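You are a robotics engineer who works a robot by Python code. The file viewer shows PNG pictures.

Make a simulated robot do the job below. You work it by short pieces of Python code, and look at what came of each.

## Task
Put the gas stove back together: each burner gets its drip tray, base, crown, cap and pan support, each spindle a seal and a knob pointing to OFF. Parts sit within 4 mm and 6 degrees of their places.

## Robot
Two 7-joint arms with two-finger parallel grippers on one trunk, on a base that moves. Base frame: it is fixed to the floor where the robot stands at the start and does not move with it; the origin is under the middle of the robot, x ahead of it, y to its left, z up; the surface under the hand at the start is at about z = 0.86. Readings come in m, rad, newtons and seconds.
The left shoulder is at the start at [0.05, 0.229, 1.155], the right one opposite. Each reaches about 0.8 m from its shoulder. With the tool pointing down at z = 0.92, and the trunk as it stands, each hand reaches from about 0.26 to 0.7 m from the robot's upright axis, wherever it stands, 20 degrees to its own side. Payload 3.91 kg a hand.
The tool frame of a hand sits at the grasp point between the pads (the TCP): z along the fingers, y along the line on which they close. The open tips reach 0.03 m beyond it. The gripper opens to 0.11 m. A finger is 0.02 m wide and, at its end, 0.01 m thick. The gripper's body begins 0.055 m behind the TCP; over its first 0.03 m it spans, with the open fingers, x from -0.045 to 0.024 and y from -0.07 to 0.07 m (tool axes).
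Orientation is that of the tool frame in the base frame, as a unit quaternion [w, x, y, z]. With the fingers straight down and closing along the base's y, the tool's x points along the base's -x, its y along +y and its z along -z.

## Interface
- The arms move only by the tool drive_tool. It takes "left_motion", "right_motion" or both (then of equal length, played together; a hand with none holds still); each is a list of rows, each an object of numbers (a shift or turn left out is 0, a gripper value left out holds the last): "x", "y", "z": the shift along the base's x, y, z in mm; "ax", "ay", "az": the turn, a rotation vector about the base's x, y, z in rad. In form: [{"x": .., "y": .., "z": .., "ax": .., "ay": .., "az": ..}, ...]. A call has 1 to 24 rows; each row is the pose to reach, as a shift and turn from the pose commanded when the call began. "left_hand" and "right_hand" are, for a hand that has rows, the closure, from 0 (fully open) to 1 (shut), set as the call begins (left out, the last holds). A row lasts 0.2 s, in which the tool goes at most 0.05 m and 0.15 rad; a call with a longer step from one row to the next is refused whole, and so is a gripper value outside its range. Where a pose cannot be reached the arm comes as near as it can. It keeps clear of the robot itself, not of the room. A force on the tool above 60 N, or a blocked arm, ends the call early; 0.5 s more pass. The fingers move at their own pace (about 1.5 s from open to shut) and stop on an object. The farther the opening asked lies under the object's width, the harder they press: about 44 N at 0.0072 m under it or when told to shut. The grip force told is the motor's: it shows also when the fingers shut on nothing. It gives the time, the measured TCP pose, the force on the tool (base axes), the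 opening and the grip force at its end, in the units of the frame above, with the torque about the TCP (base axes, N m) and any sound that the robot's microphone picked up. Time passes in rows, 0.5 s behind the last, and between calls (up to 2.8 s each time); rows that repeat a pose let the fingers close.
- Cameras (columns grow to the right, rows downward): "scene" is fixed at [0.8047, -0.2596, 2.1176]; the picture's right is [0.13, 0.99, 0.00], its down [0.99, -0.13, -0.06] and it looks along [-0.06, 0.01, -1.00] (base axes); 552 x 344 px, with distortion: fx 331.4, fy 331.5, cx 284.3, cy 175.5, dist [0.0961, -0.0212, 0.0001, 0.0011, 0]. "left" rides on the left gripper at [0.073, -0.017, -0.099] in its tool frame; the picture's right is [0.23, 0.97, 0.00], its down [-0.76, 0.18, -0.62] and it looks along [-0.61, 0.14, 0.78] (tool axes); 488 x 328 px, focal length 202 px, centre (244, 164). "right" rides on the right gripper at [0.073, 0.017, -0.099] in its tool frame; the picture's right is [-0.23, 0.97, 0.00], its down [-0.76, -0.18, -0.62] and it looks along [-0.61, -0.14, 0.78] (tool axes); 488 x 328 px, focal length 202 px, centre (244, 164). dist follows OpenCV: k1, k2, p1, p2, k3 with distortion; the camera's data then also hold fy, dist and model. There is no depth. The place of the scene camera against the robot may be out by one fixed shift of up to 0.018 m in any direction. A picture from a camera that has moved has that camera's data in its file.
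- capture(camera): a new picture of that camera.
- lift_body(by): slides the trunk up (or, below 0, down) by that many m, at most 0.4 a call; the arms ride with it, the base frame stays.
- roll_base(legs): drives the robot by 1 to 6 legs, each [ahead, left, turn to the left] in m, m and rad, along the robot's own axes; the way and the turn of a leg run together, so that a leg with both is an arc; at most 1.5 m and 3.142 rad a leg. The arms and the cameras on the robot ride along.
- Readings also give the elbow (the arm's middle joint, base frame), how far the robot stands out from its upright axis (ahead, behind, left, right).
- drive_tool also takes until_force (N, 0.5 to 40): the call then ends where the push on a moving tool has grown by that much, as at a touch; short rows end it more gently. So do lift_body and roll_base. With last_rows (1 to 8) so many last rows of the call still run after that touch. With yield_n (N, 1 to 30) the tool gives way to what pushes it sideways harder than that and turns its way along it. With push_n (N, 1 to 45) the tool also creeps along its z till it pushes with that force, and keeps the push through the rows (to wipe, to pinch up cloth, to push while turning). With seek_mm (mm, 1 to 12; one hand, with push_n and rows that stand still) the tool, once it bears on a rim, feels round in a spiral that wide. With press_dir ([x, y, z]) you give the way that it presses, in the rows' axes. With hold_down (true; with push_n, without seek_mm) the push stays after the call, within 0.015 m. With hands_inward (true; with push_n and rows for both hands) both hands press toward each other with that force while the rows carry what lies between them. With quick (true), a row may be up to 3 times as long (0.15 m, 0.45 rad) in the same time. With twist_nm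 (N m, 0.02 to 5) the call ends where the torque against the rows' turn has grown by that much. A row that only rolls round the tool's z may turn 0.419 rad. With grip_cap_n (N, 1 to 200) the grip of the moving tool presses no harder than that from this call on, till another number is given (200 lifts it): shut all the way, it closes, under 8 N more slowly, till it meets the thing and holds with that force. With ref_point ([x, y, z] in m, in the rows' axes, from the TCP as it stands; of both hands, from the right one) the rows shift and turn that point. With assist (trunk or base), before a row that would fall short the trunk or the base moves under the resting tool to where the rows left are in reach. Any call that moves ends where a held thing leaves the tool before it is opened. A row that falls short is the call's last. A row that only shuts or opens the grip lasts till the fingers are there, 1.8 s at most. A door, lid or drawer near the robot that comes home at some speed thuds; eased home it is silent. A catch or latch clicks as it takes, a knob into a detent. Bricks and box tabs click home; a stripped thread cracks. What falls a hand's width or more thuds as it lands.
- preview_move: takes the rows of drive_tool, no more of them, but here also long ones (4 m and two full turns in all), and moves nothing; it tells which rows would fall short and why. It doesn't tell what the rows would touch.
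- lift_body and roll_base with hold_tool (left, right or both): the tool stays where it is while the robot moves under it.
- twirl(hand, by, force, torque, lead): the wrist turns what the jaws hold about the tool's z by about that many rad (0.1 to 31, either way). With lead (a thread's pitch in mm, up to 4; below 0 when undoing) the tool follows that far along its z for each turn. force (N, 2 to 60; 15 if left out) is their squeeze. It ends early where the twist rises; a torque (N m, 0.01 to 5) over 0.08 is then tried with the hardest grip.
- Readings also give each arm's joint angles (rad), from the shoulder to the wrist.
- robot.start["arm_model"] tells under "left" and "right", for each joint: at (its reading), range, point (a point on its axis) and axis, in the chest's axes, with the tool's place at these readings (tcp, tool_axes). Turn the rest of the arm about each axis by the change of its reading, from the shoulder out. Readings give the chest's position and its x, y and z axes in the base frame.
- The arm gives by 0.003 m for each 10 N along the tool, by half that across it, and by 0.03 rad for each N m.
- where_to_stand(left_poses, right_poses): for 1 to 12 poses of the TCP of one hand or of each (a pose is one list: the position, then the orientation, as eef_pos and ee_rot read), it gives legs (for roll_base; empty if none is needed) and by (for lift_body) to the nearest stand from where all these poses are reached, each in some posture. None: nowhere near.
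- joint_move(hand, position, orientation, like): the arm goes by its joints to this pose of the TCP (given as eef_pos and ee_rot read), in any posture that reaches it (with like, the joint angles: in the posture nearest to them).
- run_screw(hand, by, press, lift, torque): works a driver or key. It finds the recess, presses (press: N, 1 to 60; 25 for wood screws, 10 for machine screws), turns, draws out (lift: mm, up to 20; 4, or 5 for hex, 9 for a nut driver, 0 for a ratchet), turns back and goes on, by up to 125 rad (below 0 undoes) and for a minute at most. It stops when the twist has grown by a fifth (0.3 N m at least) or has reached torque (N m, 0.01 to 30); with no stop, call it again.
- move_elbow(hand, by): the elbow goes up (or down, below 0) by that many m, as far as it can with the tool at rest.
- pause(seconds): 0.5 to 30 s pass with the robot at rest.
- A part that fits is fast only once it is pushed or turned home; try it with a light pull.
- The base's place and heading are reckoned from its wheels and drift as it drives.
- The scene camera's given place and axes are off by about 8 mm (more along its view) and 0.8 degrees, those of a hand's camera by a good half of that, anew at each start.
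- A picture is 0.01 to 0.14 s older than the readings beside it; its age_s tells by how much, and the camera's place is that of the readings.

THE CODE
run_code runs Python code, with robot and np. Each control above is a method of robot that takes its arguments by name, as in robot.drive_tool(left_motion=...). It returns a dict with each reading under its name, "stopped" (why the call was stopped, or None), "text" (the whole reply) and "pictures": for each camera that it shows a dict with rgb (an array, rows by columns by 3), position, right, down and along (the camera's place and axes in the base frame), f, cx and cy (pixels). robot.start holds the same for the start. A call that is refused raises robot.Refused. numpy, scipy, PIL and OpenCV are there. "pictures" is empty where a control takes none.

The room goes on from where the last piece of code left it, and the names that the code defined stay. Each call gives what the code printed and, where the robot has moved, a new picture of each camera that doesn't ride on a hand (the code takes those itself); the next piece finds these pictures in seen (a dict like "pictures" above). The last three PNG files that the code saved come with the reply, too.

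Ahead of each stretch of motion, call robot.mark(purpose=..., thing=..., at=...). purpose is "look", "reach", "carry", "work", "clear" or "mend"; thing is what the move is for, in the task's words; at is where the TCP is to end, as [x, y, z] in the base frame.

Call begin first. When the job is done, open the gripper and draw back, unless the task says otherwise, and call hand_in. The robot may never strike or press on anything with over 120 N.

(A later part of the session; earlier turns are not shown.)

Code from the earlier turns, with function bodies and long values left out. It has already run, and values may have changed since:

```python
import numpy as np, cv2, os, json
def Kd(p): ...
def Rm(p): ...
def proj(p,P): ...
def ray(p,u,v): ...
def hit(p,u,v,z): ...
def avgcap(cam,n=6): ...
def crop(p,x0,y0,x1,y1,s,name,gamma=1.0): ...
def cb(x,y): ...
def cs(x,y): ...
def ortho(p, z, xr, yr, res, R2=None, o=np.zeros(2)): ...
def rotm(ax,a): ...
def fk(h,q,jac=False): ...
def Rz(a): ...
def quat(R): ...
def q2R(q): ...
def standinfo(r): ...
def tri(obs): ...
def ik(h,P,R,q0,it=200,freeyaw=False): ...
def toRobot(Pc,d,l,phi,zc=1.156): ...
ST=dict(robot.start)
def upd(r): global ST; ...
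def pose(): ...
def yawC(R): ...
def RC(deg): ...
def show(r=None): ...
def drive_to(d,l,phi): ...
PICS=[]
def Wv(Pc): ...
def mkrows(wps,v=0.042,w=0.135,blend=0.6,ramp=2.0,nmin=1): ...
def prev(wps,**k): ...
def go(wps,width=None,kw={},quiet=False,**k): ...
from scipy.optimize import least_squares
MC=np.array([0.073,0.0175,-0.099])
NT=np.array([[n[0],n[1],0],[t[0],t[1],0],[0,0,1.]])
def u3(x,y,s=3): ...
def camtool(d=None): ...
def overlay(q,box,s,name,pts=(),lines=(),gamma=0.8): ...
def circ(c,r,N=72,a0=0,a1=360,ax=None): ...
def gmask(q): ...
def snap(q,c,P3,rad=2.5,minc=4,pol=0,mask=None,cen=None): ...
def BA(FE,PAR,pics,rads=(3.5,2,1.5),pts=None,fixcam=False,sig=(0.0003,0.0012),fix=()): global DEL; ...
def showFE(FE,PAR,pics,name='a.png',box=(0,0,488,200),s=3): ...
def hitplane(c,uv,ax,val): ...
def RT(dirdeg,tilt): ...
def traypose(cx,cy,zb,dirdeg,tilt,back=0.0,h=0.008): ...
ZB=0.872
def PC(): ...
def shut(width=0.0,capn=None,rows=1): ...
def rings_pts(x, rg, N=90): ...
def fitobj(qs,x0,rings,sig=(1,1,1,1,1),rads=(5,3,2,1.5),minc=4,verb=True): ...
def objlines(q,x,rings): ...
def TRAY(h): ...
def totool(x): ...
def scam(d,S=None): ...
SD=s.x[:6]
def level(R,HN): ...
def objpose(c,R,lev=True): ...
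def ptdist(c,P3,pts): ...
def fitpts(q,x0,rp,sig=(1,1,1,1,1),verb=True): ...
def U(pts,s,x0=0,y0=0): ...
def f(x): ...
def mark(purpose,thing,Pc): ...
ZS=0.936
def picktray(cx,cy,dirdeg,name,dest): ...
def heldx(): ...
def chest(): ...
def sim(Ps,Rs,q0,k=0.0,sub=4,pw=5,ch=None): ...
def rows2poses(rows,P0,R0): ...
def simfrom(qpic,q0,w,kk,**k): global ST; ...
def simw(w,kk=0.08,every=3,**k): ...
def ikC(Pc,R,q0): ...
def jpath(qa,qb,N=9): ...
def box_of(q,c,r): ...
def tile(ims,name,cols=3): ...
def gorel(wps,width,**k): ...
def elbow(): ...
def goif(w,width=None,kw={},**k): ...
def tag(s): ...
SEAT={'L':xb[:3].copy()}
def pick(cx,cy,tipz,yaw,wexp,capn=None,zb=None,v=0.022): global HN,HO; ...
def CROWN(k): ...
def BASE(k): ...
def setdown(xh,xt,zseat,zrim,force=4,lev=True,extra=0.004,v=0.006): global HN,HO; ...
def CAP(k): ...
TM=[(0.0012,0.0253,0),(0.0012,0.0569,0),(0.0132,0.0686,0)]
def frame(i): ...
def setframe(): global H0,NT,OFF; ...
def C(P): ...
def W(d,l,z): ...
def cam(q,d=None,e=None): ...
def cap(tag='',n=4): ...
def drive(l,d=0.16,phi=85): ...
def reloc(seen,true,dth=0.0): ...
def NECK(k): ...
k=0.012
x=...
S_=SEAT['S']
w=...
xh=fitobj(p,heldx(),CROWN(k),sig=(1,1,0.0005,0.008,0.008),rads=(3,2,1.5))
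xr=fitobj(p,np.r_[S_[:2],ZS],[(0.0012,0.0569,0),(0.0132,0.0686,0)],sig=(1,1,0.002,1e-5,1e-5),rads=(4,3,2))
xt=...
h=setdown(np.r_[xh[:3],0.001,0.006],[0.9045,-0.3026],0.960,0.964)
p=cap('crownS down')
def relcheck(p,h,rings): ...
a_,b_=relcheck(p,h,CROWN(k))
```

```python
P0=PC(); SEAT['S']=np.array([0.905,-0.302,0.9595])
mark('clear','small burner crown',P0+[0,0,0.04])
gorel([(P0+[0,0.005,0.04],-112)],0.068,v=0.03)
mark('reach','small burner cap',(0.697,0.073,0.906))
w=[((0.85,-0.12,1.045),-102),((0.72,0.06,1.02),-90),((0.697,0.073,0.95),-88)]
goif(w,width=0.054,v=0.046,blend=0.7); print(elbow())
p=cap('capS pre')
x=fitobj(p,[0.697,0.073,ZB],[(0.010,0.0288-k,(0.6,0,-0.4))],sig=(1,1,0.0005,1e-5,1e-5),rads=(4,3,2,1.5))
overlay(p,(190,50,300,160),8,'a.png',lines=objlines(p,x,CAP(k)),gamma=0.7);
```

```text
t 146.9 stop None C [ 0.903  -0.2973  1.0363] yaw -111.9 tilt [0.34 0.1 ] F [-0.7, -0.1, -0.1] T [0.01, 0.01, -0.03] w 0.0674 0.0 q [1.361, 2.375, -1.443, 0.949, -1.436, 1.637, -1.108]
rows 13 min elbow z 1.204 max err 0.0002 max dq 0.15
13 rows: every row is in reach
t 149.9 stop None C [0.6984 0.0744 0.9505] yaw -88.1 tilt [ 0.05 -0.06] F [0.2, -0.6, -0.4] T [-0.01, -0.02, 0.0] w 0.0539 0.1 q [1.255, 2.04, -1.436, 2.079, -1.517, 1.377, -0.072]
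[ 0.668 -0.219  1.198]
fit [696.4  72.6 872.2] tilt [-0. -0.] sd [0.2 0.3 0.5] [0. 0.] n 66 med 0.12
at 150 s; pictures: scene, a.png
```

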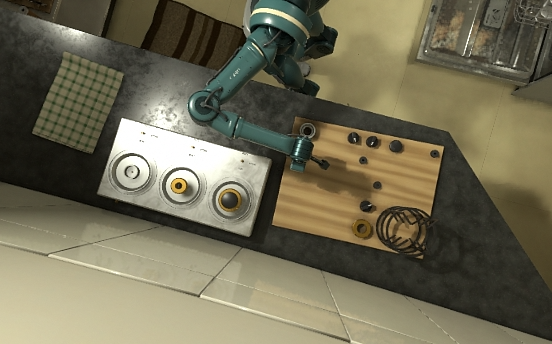

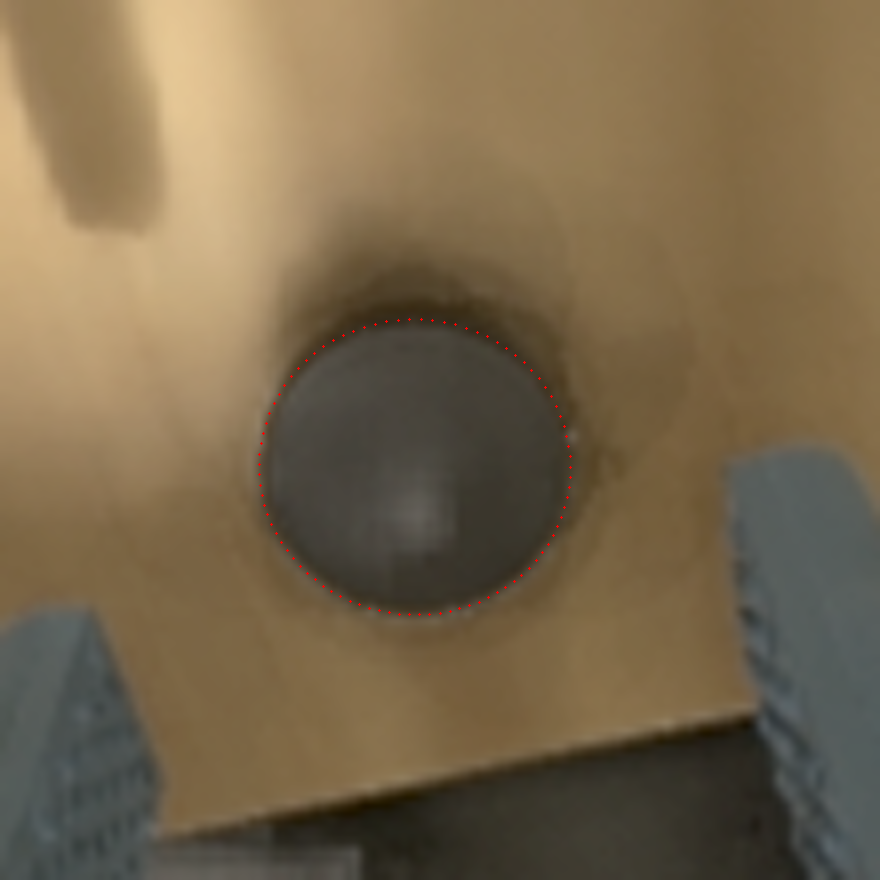

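```python
pick(x[0],x[1],0.8762,-88,0.033)
mark('carry','small burner cap',(0.905,-0.302,1.007))
S_=SEAT['S']
goif([((x[0]+0.005,x[1],1.0),-88),((0.80,-0.03,1.055),-97),((0.88,-0.2,1.06),-107),((S_[0],S_[1],1.04),-112)],v=0.046)
p=cap('capS hover')
xh=fitobj(p,heldx(),CAP(k),sig=(1,1,0.0005,0.005,0.005),rads=(3,2,1.5)); print(heldx().round(4))
xt=fitobj(p,S_,[(0.0175,0.0369-k,0,-20,160),(0.0175,0.0238-k,0,0,140)],sig=(0.002,0.002,0.0005,1e-5,1e-5),rads=(3,2,1.5))
overlay(p,(185,50,305,175),8,'a.png',lines=objlines(p,xh,CAP(k))+objlines(p,xt,CROWN(k)),gamma=0.9);
```

```text
t 151.3 stop None C [0.6963 0.0721 0.9042] yaw -88.3 tilt [-0.17 -0.19] F [0.0, 0.3, -0.1] T [0.02, 0.01, 0.01] w 0.0539 0.1 q [1.204, 2.011, -1.555, 2.066, -1.583, 1.222, -0.054]
t 152.1 stop None C [0.6964 0.0714 0.9053] yaw -88.3 tilt [-0.18  0.22] F [0.1, 0.5, 0.4] T [-0.02, 0.0, -0.02] w 0.0323 44.5 q [1.206, 2.018, -1.555, 2.068, -1.58, 1.216, -0.059]
object in tool frame [ 1.1  0.1 33.3]
rows 14 min elbow z 1.202 max err 0.0002 max dq 0.14
14 rows: every row is in reach
t 155.3 stop None C [ 0.9048 -0.3035  1.04  ] yaw -111.8 tilt [-0.31 -0.07] F [0.4, -0.2, -0.7] T [0.0, 0.01, 0.0] w 0.0323 44.4 q [1.361, 2.361, -1.428, 0.913, -1.454, 1.662, -1.133]
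fit [ 905.3 -301.5 1007. ] tilt [-0.4  0.2] sd [0.3 0.3 0.5] [0.3 0.3] n 31 med 0.32
[ 0.9051 -0.3025  1.0067 -0.0062  0.0034]
fit [ 904.2 -302.2  959.7] tilt [ 0. -0.] sd [0.1 0.1 0.4] [0. 0.] n 167 med 0.14
at 155 s; pictures: scene, a.png
```

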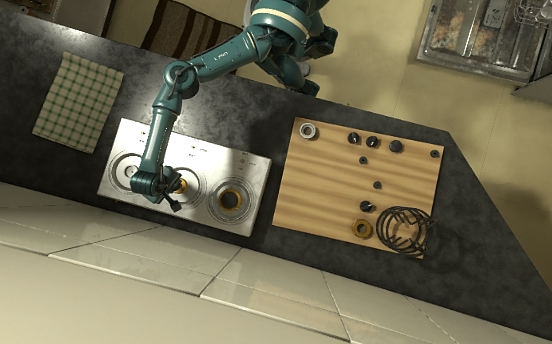

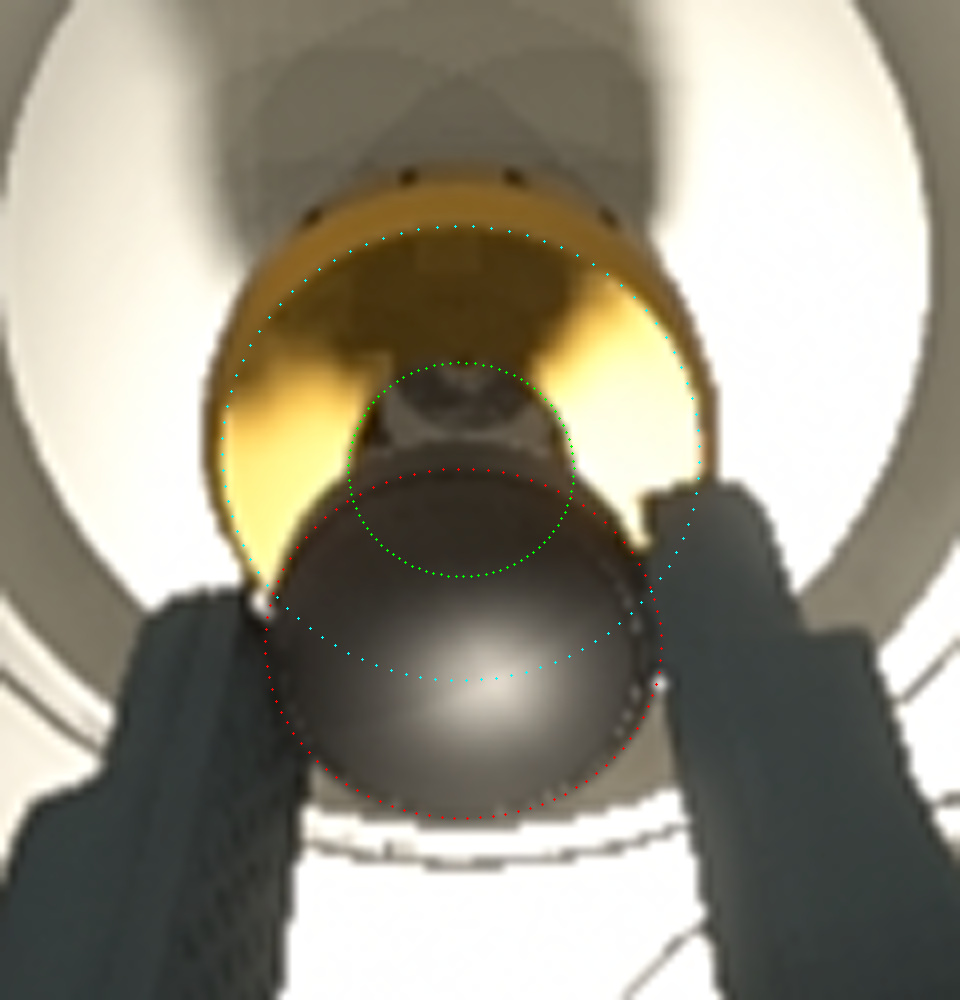

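```python
h=setdown(np.r_[0.9051,-0.3020,xh[2],0,0],xt,0.9730,0.977,lev=False)
p=cap('capS down')
xh2=fitobj(p,h,CAP(k),sig=(1,1,0.001,0.005,0.005),rads=(3,2,1.5))
xt2=fitobj(p,S_,[(0.0175,0.0369-k,0,0,140),(0.0175,0.0369-k,0,215,290)],sig=(0.002,0.002,0.001,1e-5,1e-5),rads=(3,2,1.5))
overlay(p,(185,70,305,190),7,'a.png',lines=objlines(p,xh2,CAP(k))+objlines(p,xt2,CROWN(k)[1:]),gamma=0.9);
```

```text
t 157.6 stop stopped in row 8 (right hand): the force on the tool changed by as much as was asked; the commanded pose now lies on the row's line, as far along as the tool got C [ 0.9051 -0.2994  1.0114] yaw -111.8 tilt [-0.14 -0.23] F [-1.4, -0.2, 0.3] T [0.02, 0.02, 0.04] w 0.0323 44.2 q [1.419, 2.367, -1.503, 0.944, -1.464, 1.607, -1.117]
part at [ 905.5 -298.1  978.4] seat 973.0 tilt [-0.2 -0.2]
fit [ 904.3 -299.5  976.9] tilt [-0.  -0.2] sd [0.3 0.3 0.6] [0.3 0.3] n 51 med 0.24
fit [ 904.5 -300.4  961.3] tilt [-0.  0.] sd [0.2 0.2 0.5] [0. 0.] n 97 med 0.26
at 158 s; pictures: scene, a.png
```

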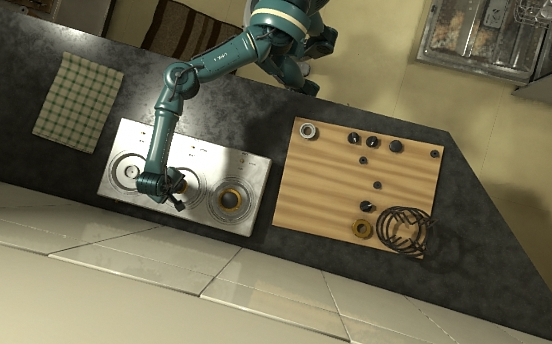

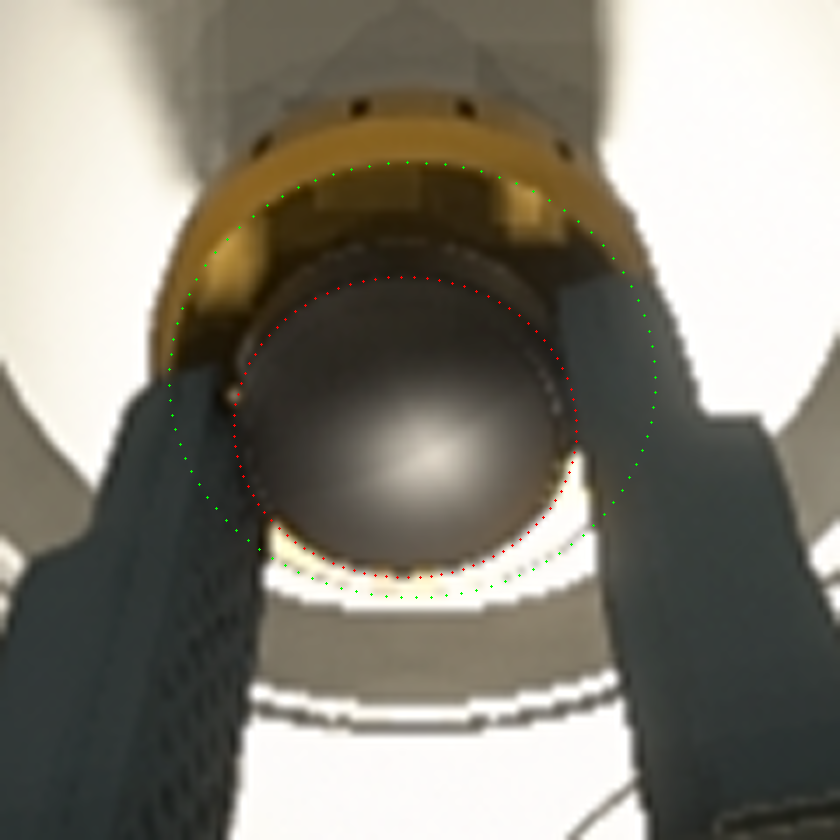

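```python
cp,cR=chest()
for q in ([1.361, 2.361, -1.428, 0.913, -1.454, 1.662, -1.133],[1.419, 2.367, -1.503, 0.944, -1.464, 1.607, -1.117]): print(C(cR@fk('right',q)[0]+cp).round(4))
print(ST['chest position'],ST['chest axes'],ST['robot x, y, heading'])
for s_ in ['capS hover','capS down']:
    q=tag(s_); print(s_,(NT@q['R']@(q['R'].T@(q['nom'][0]-q['P'])-MC)*1e3).round(1))
    b=fitobj(q,[.904,-.302,ZS],[(0.0012,0.0569,0),(0.0132,0.0686,0)],sig=(1,1,0.003,1e-5,1e-5),rads=(4,3,2))
    c=fitobj(q,[.9045,-.3015,.96],[(0.0175,0.0369-k,0,0,140)],sig=(1,1,0.003,1e-5,1e-5),rads=(3,2))
    cm=cam(q); print('TCP by camera',(C(q['P'])+NT@q['R']@(q['R'].T@(q['nom'][0]-q['P'])-MC)/2)*1e3)
```

```text
[ 0.9044 -0.3014  1.0384]
[ 0.9043 -0.3005  1.0091]
[0.1033, -0.1636, 1.1545] [[0.4587, 0.8886, 0.0], [-0.8886, 0.4587, -0.0001], [-0.0001, 0.0, 1.0]] [0.1087, -0.1644, 1.094]
capS hover [-0.1  3.1  0.5]
fit [ 903.9 -302.7  933. ] tilt [ 0. -0.] sd [0.2 0.2 0.6] [0. 0.] n 133 med 0.6
fit [ 904.5 -302.   961. ] tilt [ 0. -0.] sd [0.4 0.6 2.5] [0. 0.] n 67 med 0.1
TCP by camera [ 904.81287398 -301.89167453 1040.26113843]
capS down [-1.2  0.4 -0.2]
fit [ 903.8 -301.3  936.3] tilt [-0.  0.] sd [0.1 0.1 0.3] [0. 0.] n 98 med 0.15
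fit [ 904.  -300.8  959.4] tilt [-0. -0.] sd [0.4 0.5 1.8] [0. 0.] n 75 med 0.14
TCP by camera [ 904.49507603 -299.2420062  1011.28537375]
at 158 s; pictures: none, as the robot has not moved
```

```python
P0=PC(); Rcur=pose()[1]; d=np.array([-0.0004,-0.0017,0])
go([(P0+d*0.5+[0,0,0.001],Rcur),(P0+d+[0,0,0.0005],Rcur),(P0+d+[0,0,-0.008],Rcur)],kw=dict(until_force=4),v=0.002,blend=0.2,ramp=1)
print(heldx().round(4))
p=cap('capS down2')
xh2=fitobj(p,heldx(),CAP(k),sig=(1,1,0.001,0.005,0.005),rads=(3,2,1.5))
b=fitobj(p,[.904,-.302,ZS],[(0.0012,0.0569,0),(0.0132,0.0686,0)],sig=(1,1,0.003,1e-5,1e-5),rads=(4,3,2))
xt2=fitobj(p,np.r_[b[:2],b[2]+0.0237],[(0.0175,0.0369-k,0,0,140),(0.0175,0.0369-k,0,215,290)],sig=(0.002,0.002,0.0003,1e-5,1e-5),rads=(3,2,1.5))
overlay(p,(185,70,305,190),7,'a.png',lines=objlines(p,xh2,CAP(k))+objlines(p,xt2,CROWN(k)[1:]),gamma=0.9);
```

```text
t 159.5 stop stopped in row 7 (right hand): the force on the tool changed by as much as was asked; the commanded pose now lies on the row's line, as far along as the tool got C [ 0.9038 -0.3039  1.0063] yaw -111.7 tilt [-0.22 -0.15] F [0.2, -0.4, 0.1] T [-0.03, -0.03, 0.02] w 0.0323 44.1 q [1.426, 2.372, -1.515, 0.949, -1.464, 1.599, -1.119]
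[ 0.9041 -0.3025  0.9733 -0.0014 -0.0014]
fit [ 903.8 -303.4  972.7] tilt [-0.  -0.1] sd [0.3 0.3 0.6] [0.3 0.3] n 44 med 0.09
fit [ 904.2 -303.3  935.9] tilt [-0.  0.] sd [0.1 0.1 0.3] [0. 0.] n 101 med 0.2
fit [ 904.7 -302.6  959.8] tilt [-0.  0.] sd [0.1 0.1 0.3] [0. 0.] n 106 med 0.24
at 159 s; pictures: scene, a.png
```

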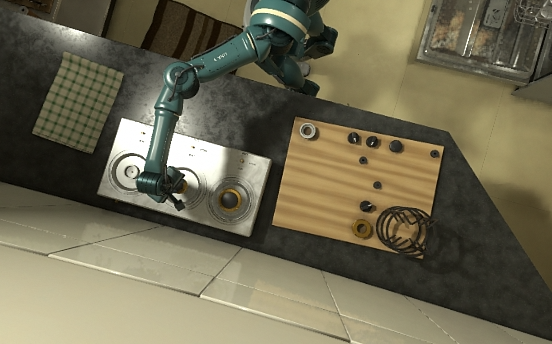

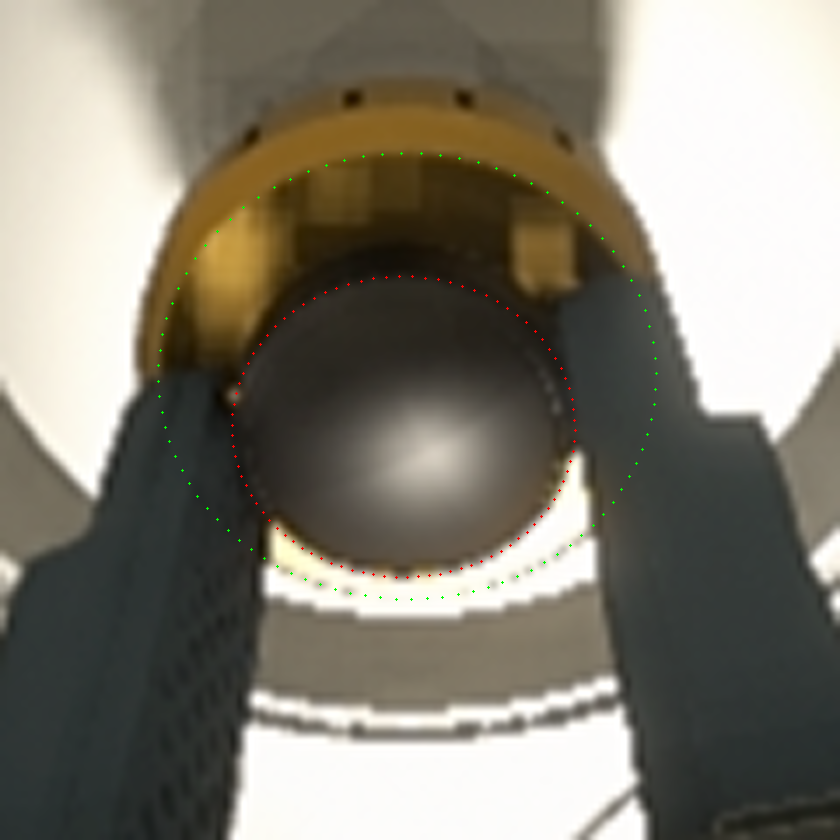

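```python
P0=PC()
mark('clear','small burner cap',P0+[0,0,0.035])
gorel([(P0+[0,0.003,0.035],-112)],0.046,v=0.03)
p=cap('capS seated')
xb=fitobj(p,[0.9042,-0.303,0.9728],CAP(k),sig=(1,1,0.001,0.02,0.02),rads=(3,2,1.5))
im1=overlay(p,(150,20,350,190),4,None,lines=objlines(p,xb,CAP(k)),gamma=1.0)
k=0.006
mark('reach','medium burner base',(0.588,0.076,0.912))
w=[((0.84,-0.11,1.05),-102),((0.63,0.075,1.02),-88),((0.588,0.076,0.962),-85)]
goif(w,width=0.078,v=0.046,blend=0.7); print(elbow())
p=cap('baseM pre')
x=fitobj(p,[0.588,0.076,ZB],BASE(k),sig=(1,1,0.0005,1e-5,1e-5),rads=(4,3,2,1.5))
im2=overlay(p,(150,20,350,190),4,None,lines=objlines(p,x,BASE(k))); tile([im1,im2],'a.png',2)
```

```text
t 160.9 stop None C [ 0.9025 -0.2989  1.042 ] yaw -111.9 tilt [0.1 0.5] F [-0.3, -0.4, 0.1] T [-0.01, -0.01, -0.01] w 0.0465 0.0 q [1.353, 2.375, -1.431, 0.937, -1.429, 1.649, -1.122]
fit [ 903.1 -302.6  972.5] tilt [ 0.2 -0.3] sd [0.3 0.4 0.7] [1. 1.] n 77 med 0.12
rows 14 min elbow z 1.205 max err 0.0003 max dq 0.16
14 rows: every row is in reach
t 164.1 stop None C [0.5868 0.0748 0.9618] yaw -84.8 tilt [ 0.51 -0.2 ] F [0.5, -0.7, -0.1] T [0.01, 0.03, 0.0] w 0.078 0.1 q [1.204, 2.021, -1.326, 2.436, -1.539, 1.401, 0.262]
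[ 0.67  -0.208  1.205]
fit [586.8  77.5 871.4] tilt [ 0. -0.] sd [0.1 0.1 0.3] [0. 0.] n 172 med 0.28
at 164 s; pictures: scene, a.png
```

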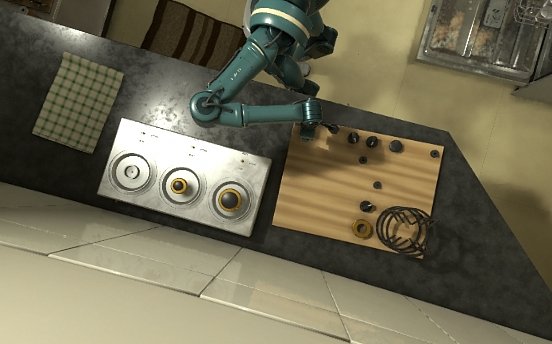

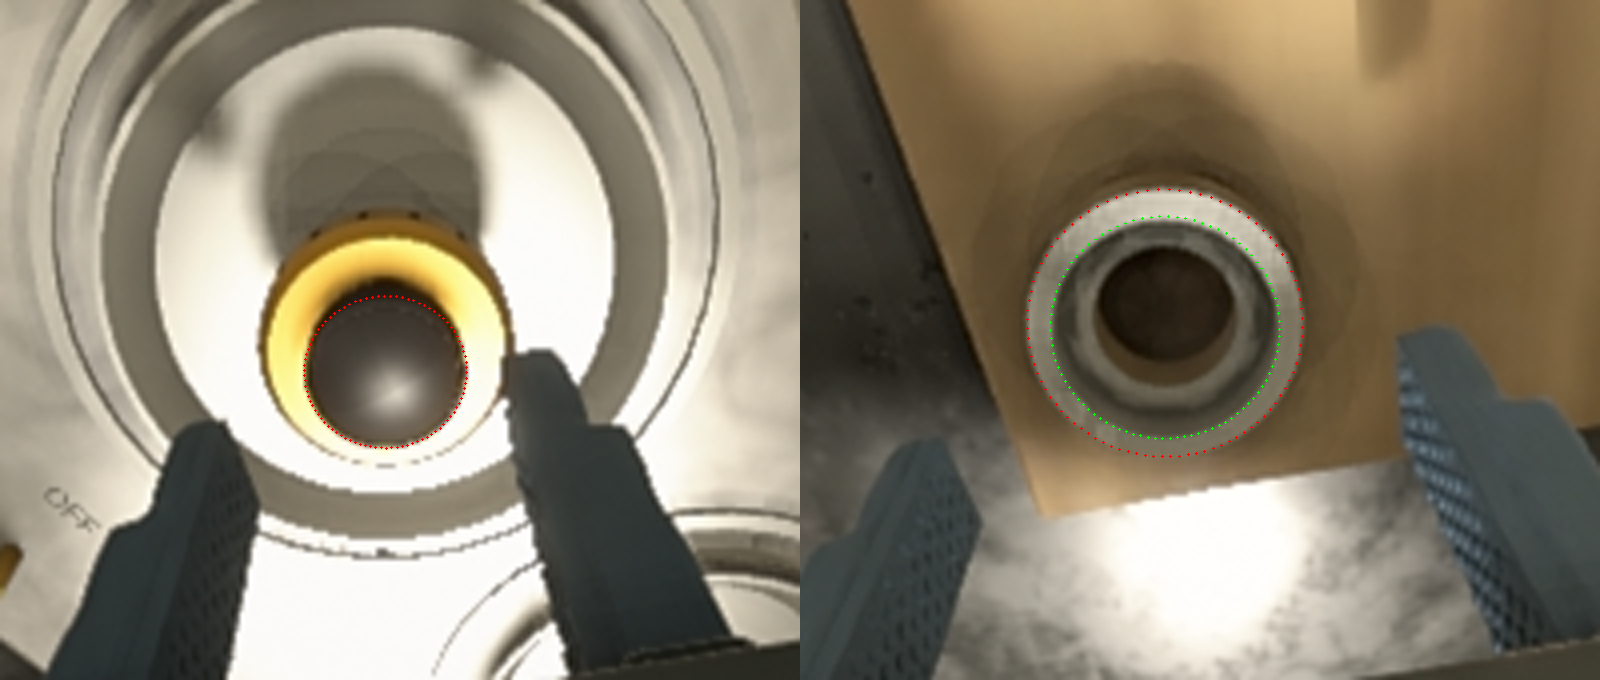

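```python
pick(x[0],x[1],0.8815,-85,0.057)
mark('carry','medium burner base',(0.902,-0.483,0.979))
goif([((x[0]+0.005,x[1],0.99),-85),((0.70,0.04,1.05),-92)],v=0.046)
drive(-0.26)
S_=np.array([0.9018,-0.483,ZS])
w=[((0.85,-0.28,1.055),-105),((0.895,-0.45,1.045),-115),((S_[0],S_[1],1.022),-115)]
goif(w,v=0.046); print(elbow())
p=cap('baseM hover')
xh=fitobj(p,heldx(),BASE(k),sig=(1,1,0.001,0.008,0.008),rads=(3,2,1.5)); print(heldx().round(4))
xr=fitobj(p,S_,[(0.0012,0.0569,0),(0.0132,0.0686,0)],sig=(1,1,0.002,1e-5,1e-5),rads=(6,4,3,2))
xt=fitobj(p,xr,[(0.016,0.0304-k,-1,10,130),(0.016,0.026-k,1,25,115)],sig=(0.002,0.002,0.0003,1e-5,1e-5),rads=(2,1.5))
overlay(p,(140,10,350,190),6,'a.png',lines=objlines(p,xh,BASE(k))+objlines(p,xt,NECK(k))+objlines(p,xr,TM[1:]),gamma=1.2);
```

```text
t 165.4 stop None C [0.5882 0.0757 0.9128] yaw -85.3 tilt [-0.46 -0.02] F [-0.4, 0.6, 1.3] T [0.01, 0.0, -0.01] w 0.078 0.0 q [1.122, 1.965, -1.468, 2.4, -1.684, 1.232, 0.3]
t 166.6 stop None C [0.5881 0.0756 0.9129] yaw -85.3 tilt [-0.46 -0.02] F [-0.7, 0.3, -0.2] T [0.01, -0.01, 0.0] w 0.0572 43.8 q [1.122, 1.965, -1.468, 2.402, -1.684, 1.232, 0.3]
object in tool frame [ 2.1 -0.8 40.9]
rows 7 min elbow z 1.204 max err 0.0002 max dq 0.11
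7 rows: every row is in reach
t 168.6 stop None C [0.7016 0.0441 1.0487] yaw -92.0 tilt [0.25 0.63] F [0.9, 0.3, 0.5] T [0.02, 0.01, 0.03] w 0.0572 44.0 q [1.272, 2.176, -1.145, 2.084, -1.339, 1.63, -0.094]
base [ 0.1531 -0.2644] 84.8 None
t 170.3 stop None C [ 0.6988 -0.116   1.0481] yaw -92.5 tilt [0.09 0.6 ] F [0.2, -0.3, 0.5] T [-0.02, 0.02, -0.02] w 0.0572 43.8 q [1.272, 2.176, -1.145, 2.084, -1.339, 1.63, -0.094]
rows 12 min elbow z 1.202 max err 0.0002 max dq 0.16
12 rows: every row is in reach
t 173.3 stop None C [ 0.9035 -0.4818  1.0212] yaw -114.8 tilt [ 0.01 -0.06] F [0.6, -0.1, -1.0] T [-0.03, 0.0, -0.02] w 0.0572 43.5 q [1.374, 2.344, -1.503, 0.829, -1.424, 1.609, -1.166]
[ 0.605 -0.453  1.194]
fit [ 903.2 -482.8  978.8] tilt [-0.1 -0.5] sd [0.2 0.3 0.4] [0.4 0.4] n 114 med 0.19
[ 0.9043 -0.4801  0.9803 -0.0051 -0.0081]
fit [ 901.8 -481.8  934.8] tilt [-0.  0.] sd [0.1 0.1 0.5] [0. 0.] n 108 med 0.23
fit [ 902.1 -482.6  934.8] tilt [-0.  0.] sd [0.1 0.1 0.3] [0. 0.] n 142 med 0.11
at 173 s; pictures: scene, a.png
```

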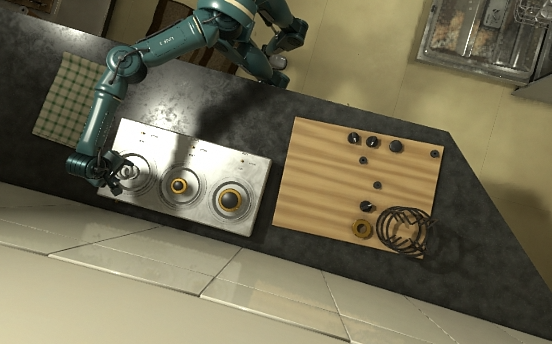

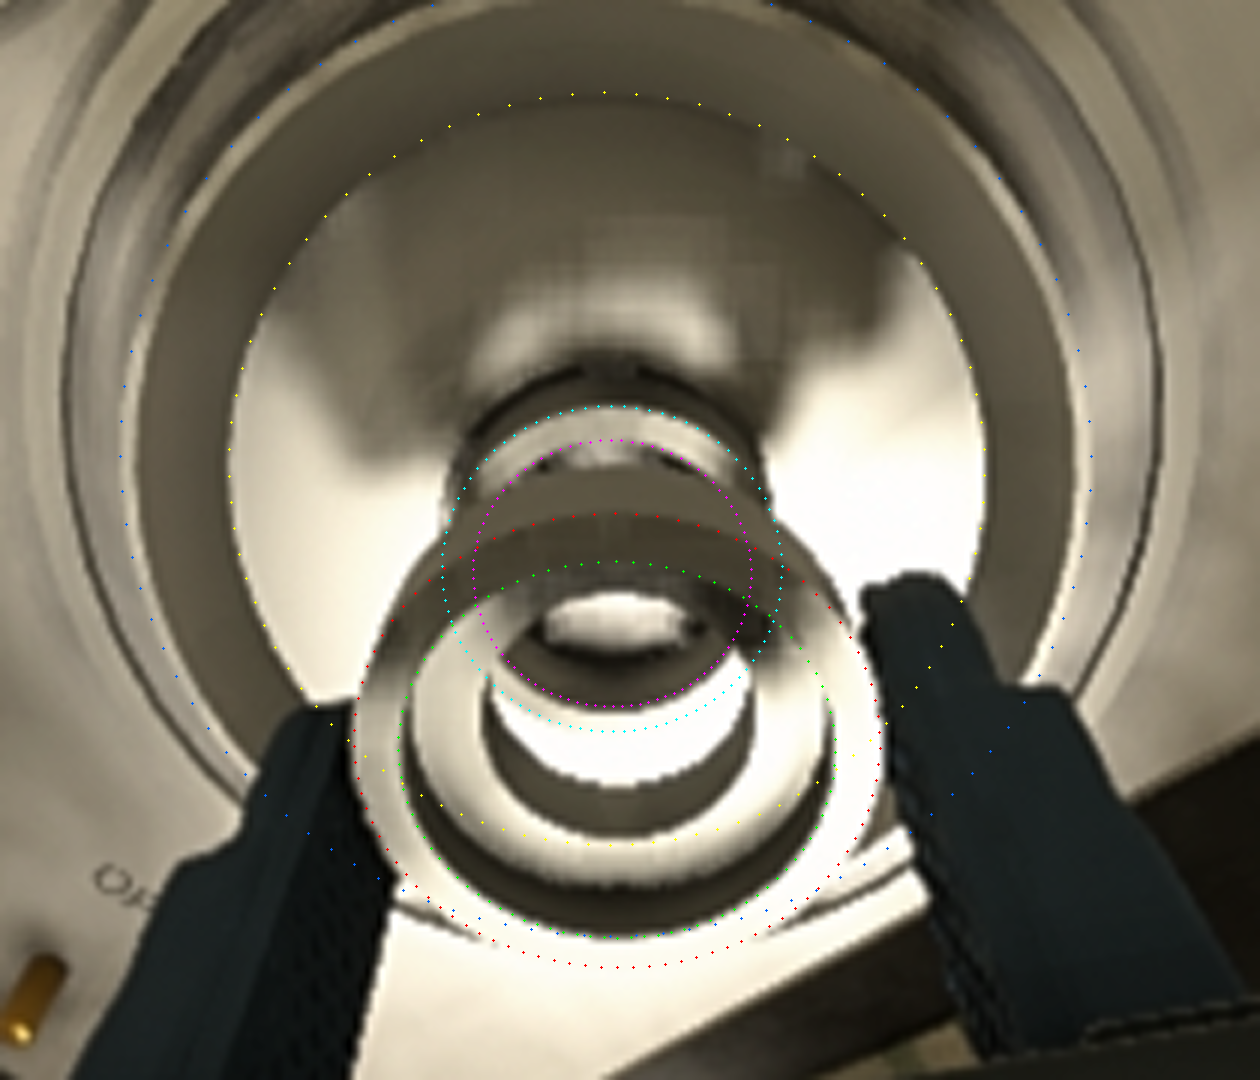

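```python
h=setdown(np.r_[xh[:3],-0.003,-0.006],[0.9021,-0.4828],0.9388,0.951)
p=cap('baseM down')
a_,b_=relcheck(p,h,BASE(k))
overlay(p,(150,0,350,200),4,'a.png',lines=objlines(p,a_,BASE(k))+objlines(p,b_,TM[1:]),gamma=1.2);
```

```text
t 176.0 stop stopped in row 10 (right hand): the force on the tool changed by as much as was asked; the commanded pose now lies on the row's line, as far along as the tool got C [ 0.9019 -0.4828  0.9814] yaw -114.8 tilt [-0.22  0.34] F [0.8, -0.3, 0.5] T [0.06, -0.01, 0.01] w 0.0572 43.6 q [1.482, 2.353, -1.578, 0.859, -1.473, 1.562, -1.154]
part at [ 901.5 -483.4  939. ] seat 938.8 tilt [ 0.2 -0.1]
part against tray [-0.7 -1.1  3.9] tilt [ 0.2 -0.1] part [ 900.8 -483.1  939.5]
at 176 s; pictures: scene, a.png
```

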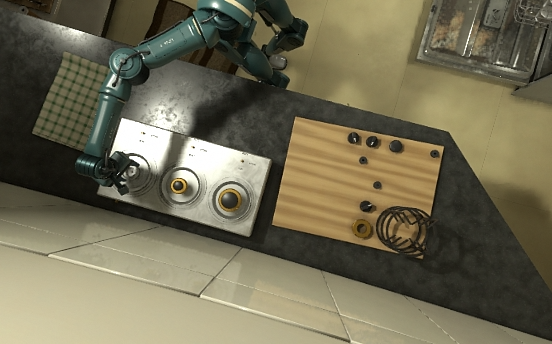

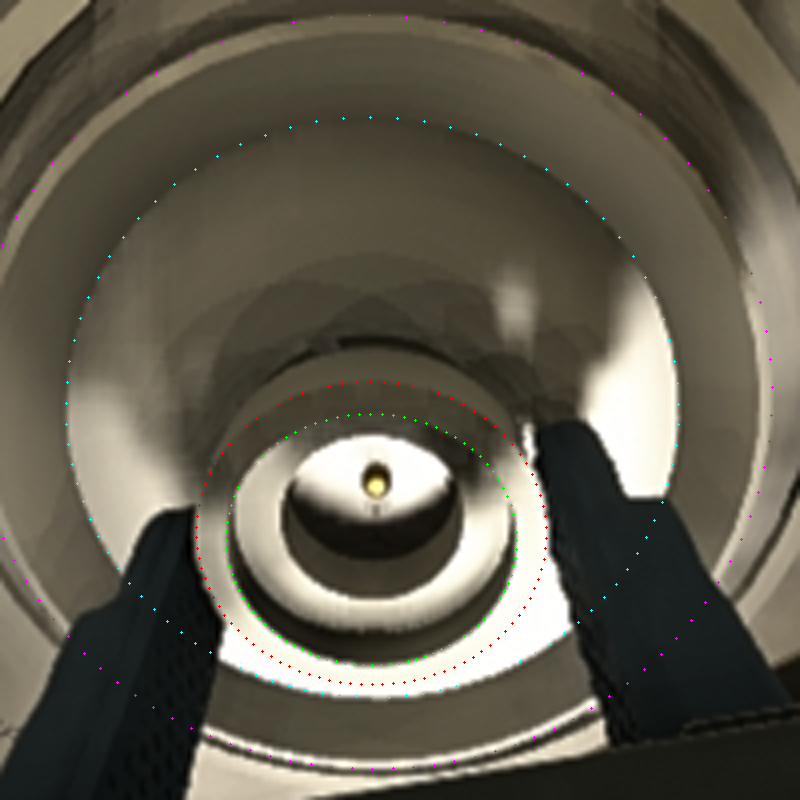

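```python
P0=PC(); SEAT['M']=np.array([0.9012,-0.4832,0.9398])
mark('clear','medium burner base',P0+[0,0,0.07])
gorel([(P0+[0,0,0.03],-115),(P0+[-0.015,0.03,0.085],-112)],0.072,v=0.035)
p=cap('baseM seated')
xb=fitobj(p,SEAT['M'],BASE(k),sig=(1,1,0.001,0.01,0.01),rads=(3,2,1.5))
overlay(p,(0,0,488,240),3,'a.png',lines=objlines(p,xb,BASE(k)),gamma=1.2)
q=tag('trayS pre'); im1=overlay(q,(305,70,488,200),5,None,gamma=0.7)
im2=overlay(PICS[0],(25,145,165,255),6,None,gamma=0.7)
S1=avgcap('scene',8); im3=overlay(S1,(368,198,445,268),11,None,gamma=0.6)
im4=overlay(PICS[1],(325,120,488,235),5,None,gamma=0.6)
tile([im1,im2,im3,im4],'b.png',2)
```

```text
t 177.8 stop None C [ 0.8868 -0.4517  1.0655] yaw -112.2 tilt [ 0.02 -0.39] F [-0.2, -0.5, 0.7] T [0.0, 0.0, 0.01] w 0.072 0.2 q [1.288, 2.416, -1.382, 1.019, -1.398, 1.679, -1.072]
fit [ 901.3 -484.1  939.4] tilt [ 0.2 -0.1] sd [0.3 0.4 0.7] [0.5 0.5] n 113 med 0.15
at 178 s; pictures: scene, a.png, b.png
```

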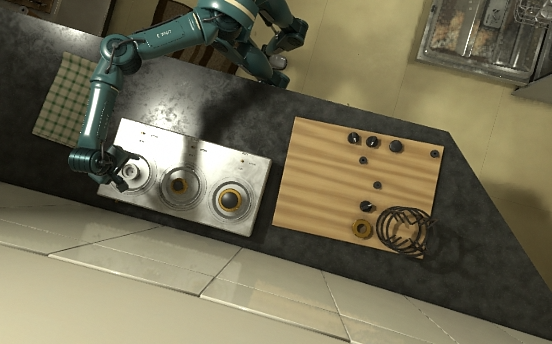

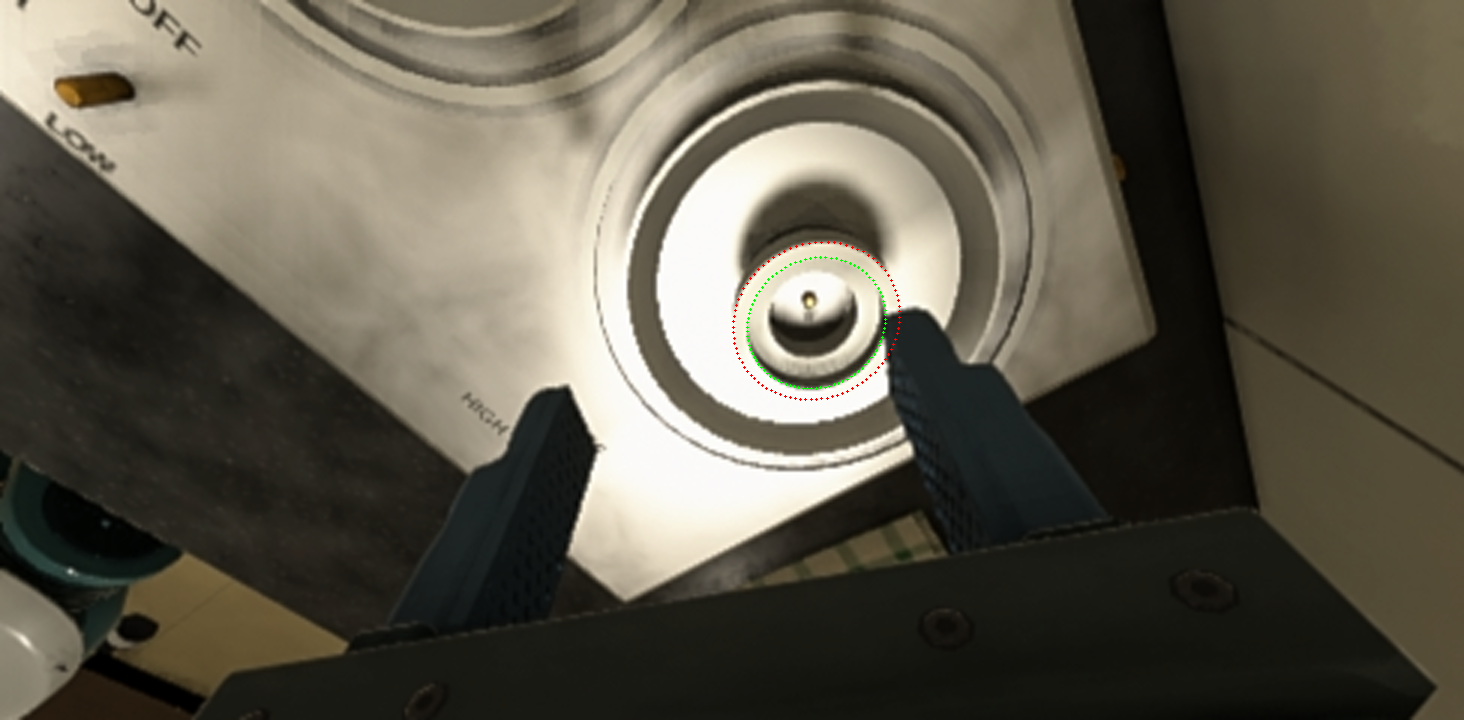

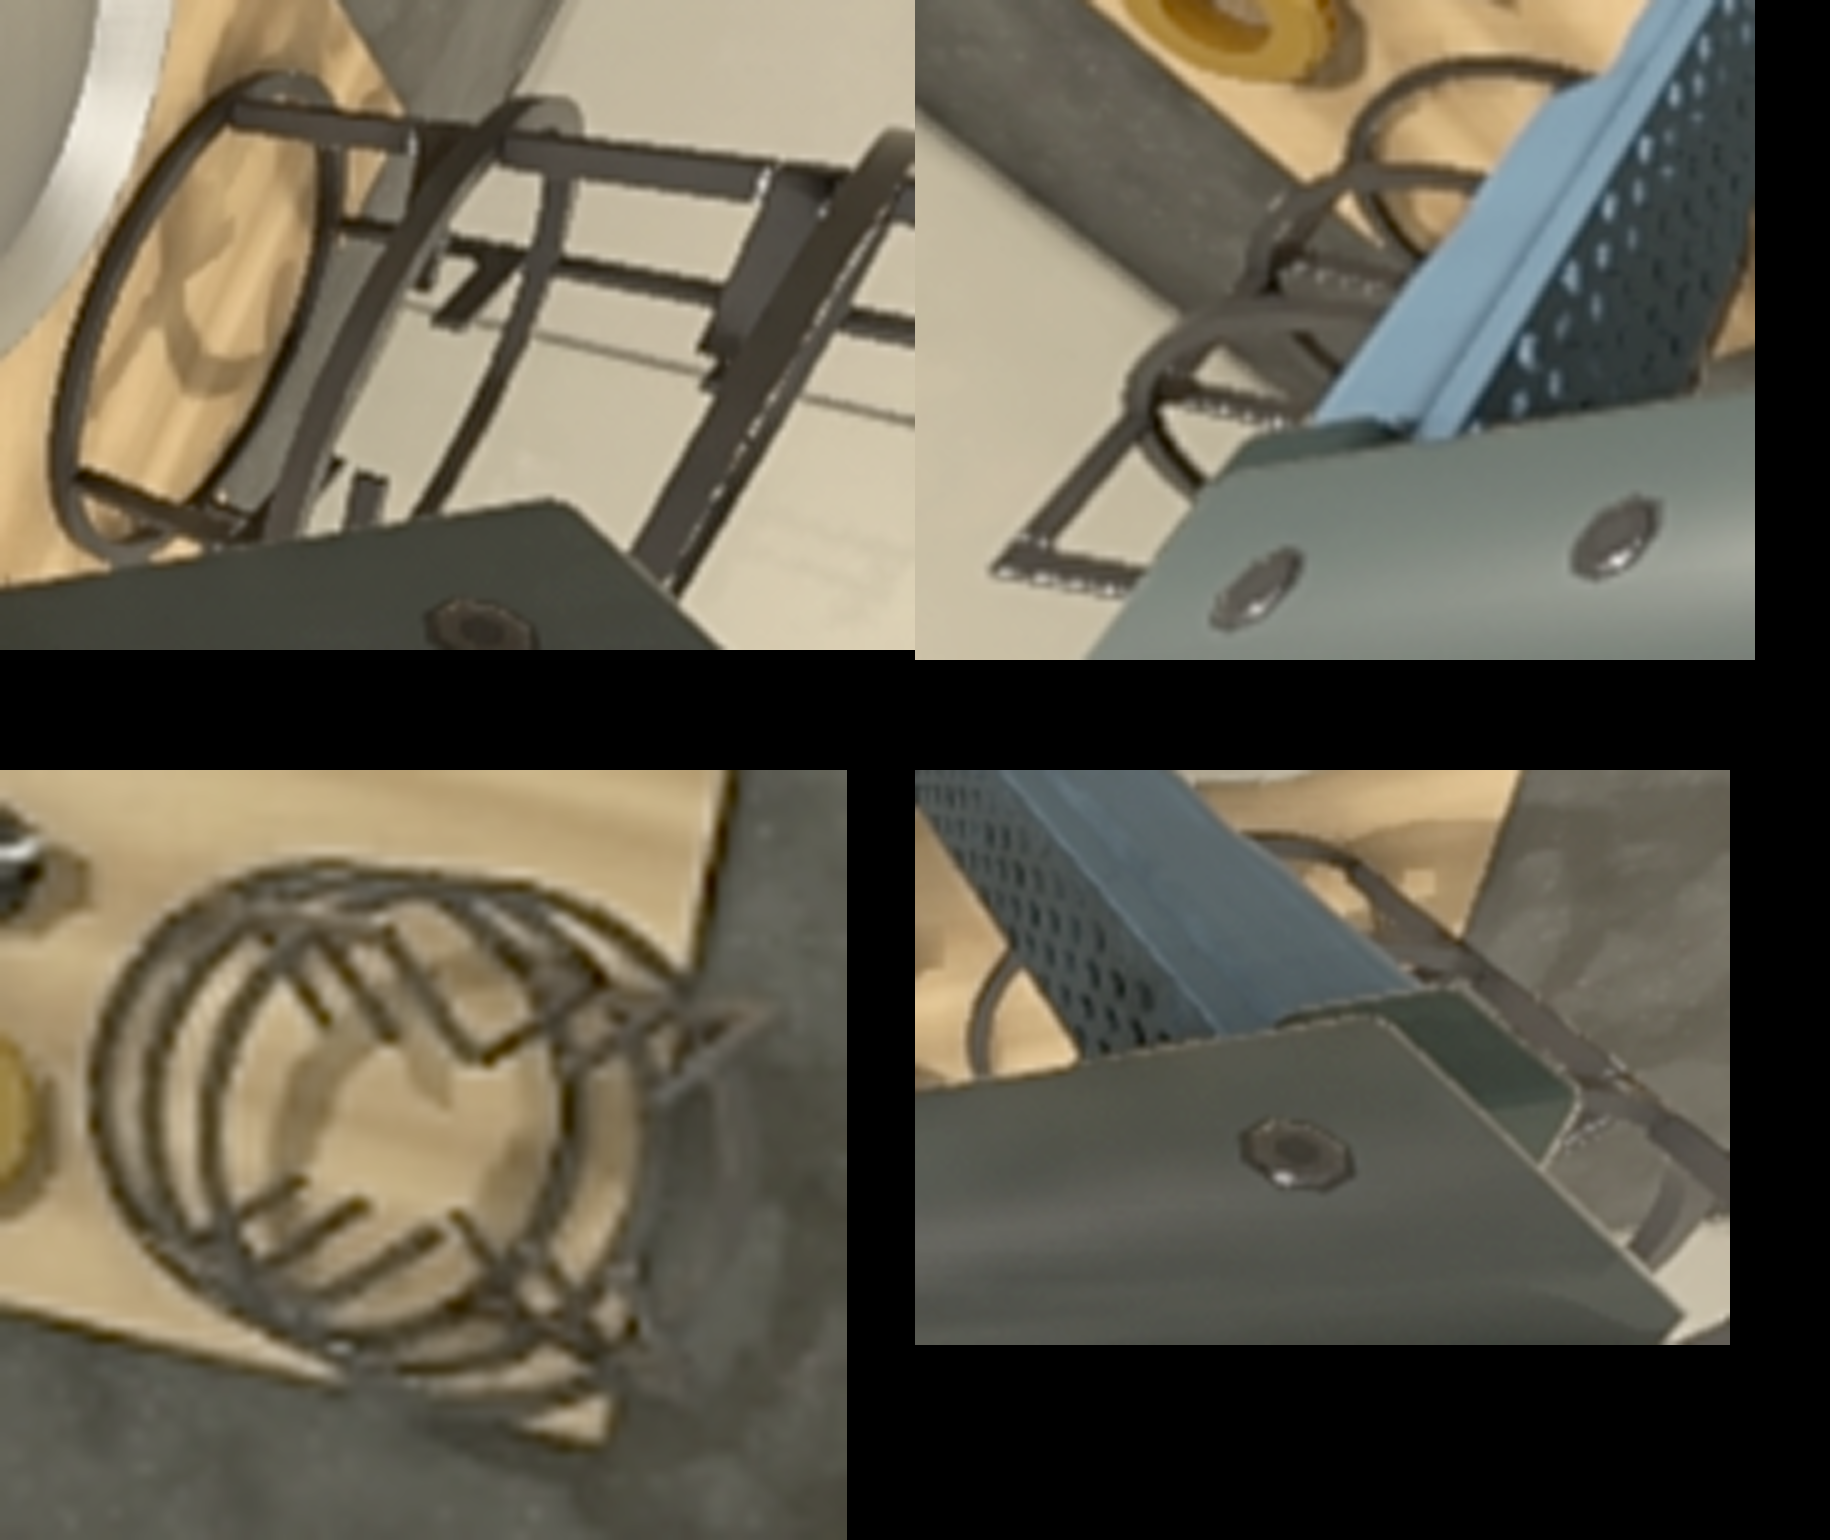

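```python
def supmodel(cx,cy,z0,az,R=0.074,H=0.060,rin=0.030,n=120):
    L=[circ([cx,cy,z0+0.003],R,n)]
    for j in range(4):
        a=np.radians(az+90*j); u=np.array([np.cos(a),np.sin(a),0]); c=np.array([cx,cy,z0])
        s_=np.linspace(0,1,25)[:,None]
        L.append(np.r_[c+R*u+s_*[0,0,H-0.004],c+[0,0,H-0.004]+u*(R+(rin-R)*s_)])
    return L
qs=[(cam(tag('trayS pre')),5,305,70,0,0),(cam(PICS[0]),6,25,145,915,0),(scam(SD,S1),11,368,198,0,770)]
def pp(i,pts): 
    c,s,x0,y0,ox,oy=qs[i]; return U([(a-ox,b-oy) for a,b in pts],s,x0,y0)
ringobs=[(0,0,[(60,420),(90,290),(160,160),(250,80),(330,150),(315,290),(255,430),(120,555),(70,510)]),
(0,1,[(285,510),(340,350),(420,200),(540,108),(560,200),(510,360),(440,490)]),
(0,2,[(660,550),(750,380),(830,230),(885,145)]),
(1,0,[(1480,65),(1400,90),(1355,160),(1385,230),(1580,78)]),(1,1,[(1450,180),(1340,180),(1260,240)]),(1,2,[(1340,320),(1240,305),(1160,345),(1135,410),(1180,485)]),
(2,0,[(97,1090),(140,965),(230,890),(330,865),(140,1210)]),(2,1,[(150,1100),(190,985),(185,1220)]),(2,2,[(208,1120),(240,1010),(600,925),(680,990),(480,1400)])]
def f(x):
    R,H=x[6:8]; out=[]
    for i,j,pts in ringobs: out.append(ptdist(qs[i][0],circ([x[2*j],x[2*j+1],ZB+0.003+H*j],R,720),pp(i,pts))/(0.4 if i==2 else 1))
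    return np.concatenate(out)
s=least_squares(f,[.85,.49]*3+[.074,.06],x_scale=0.001,loss='soft_l1'); SP=s.x; print((SP*1e3).round(1),np.abs(s.fun).mean())
ims=[]
for (c,sc,x0,y0,ox,oy),b,q in zip(qs,[(305,70,488,200),(25,145,165,255),(368,198,445,268)],[tag('trayS pre'),PICS[0],S1]):
    ims.append(overlay(q,b,sc,None,gamma=0.7,lines=[proj(c,np.concatenate(supmodel(SP[2*j],SP[2*j+1],ZB+SP[7]*j,45,SP[6],SP[7]))) for j in range(3)]))
tile(ims,'a.png',2)
```

```text
[845.  487.8 845.6 487.2 847.7 486.4  77.1  61.5] 0.7901654992967815
at 178 s; pictures: a.png
```

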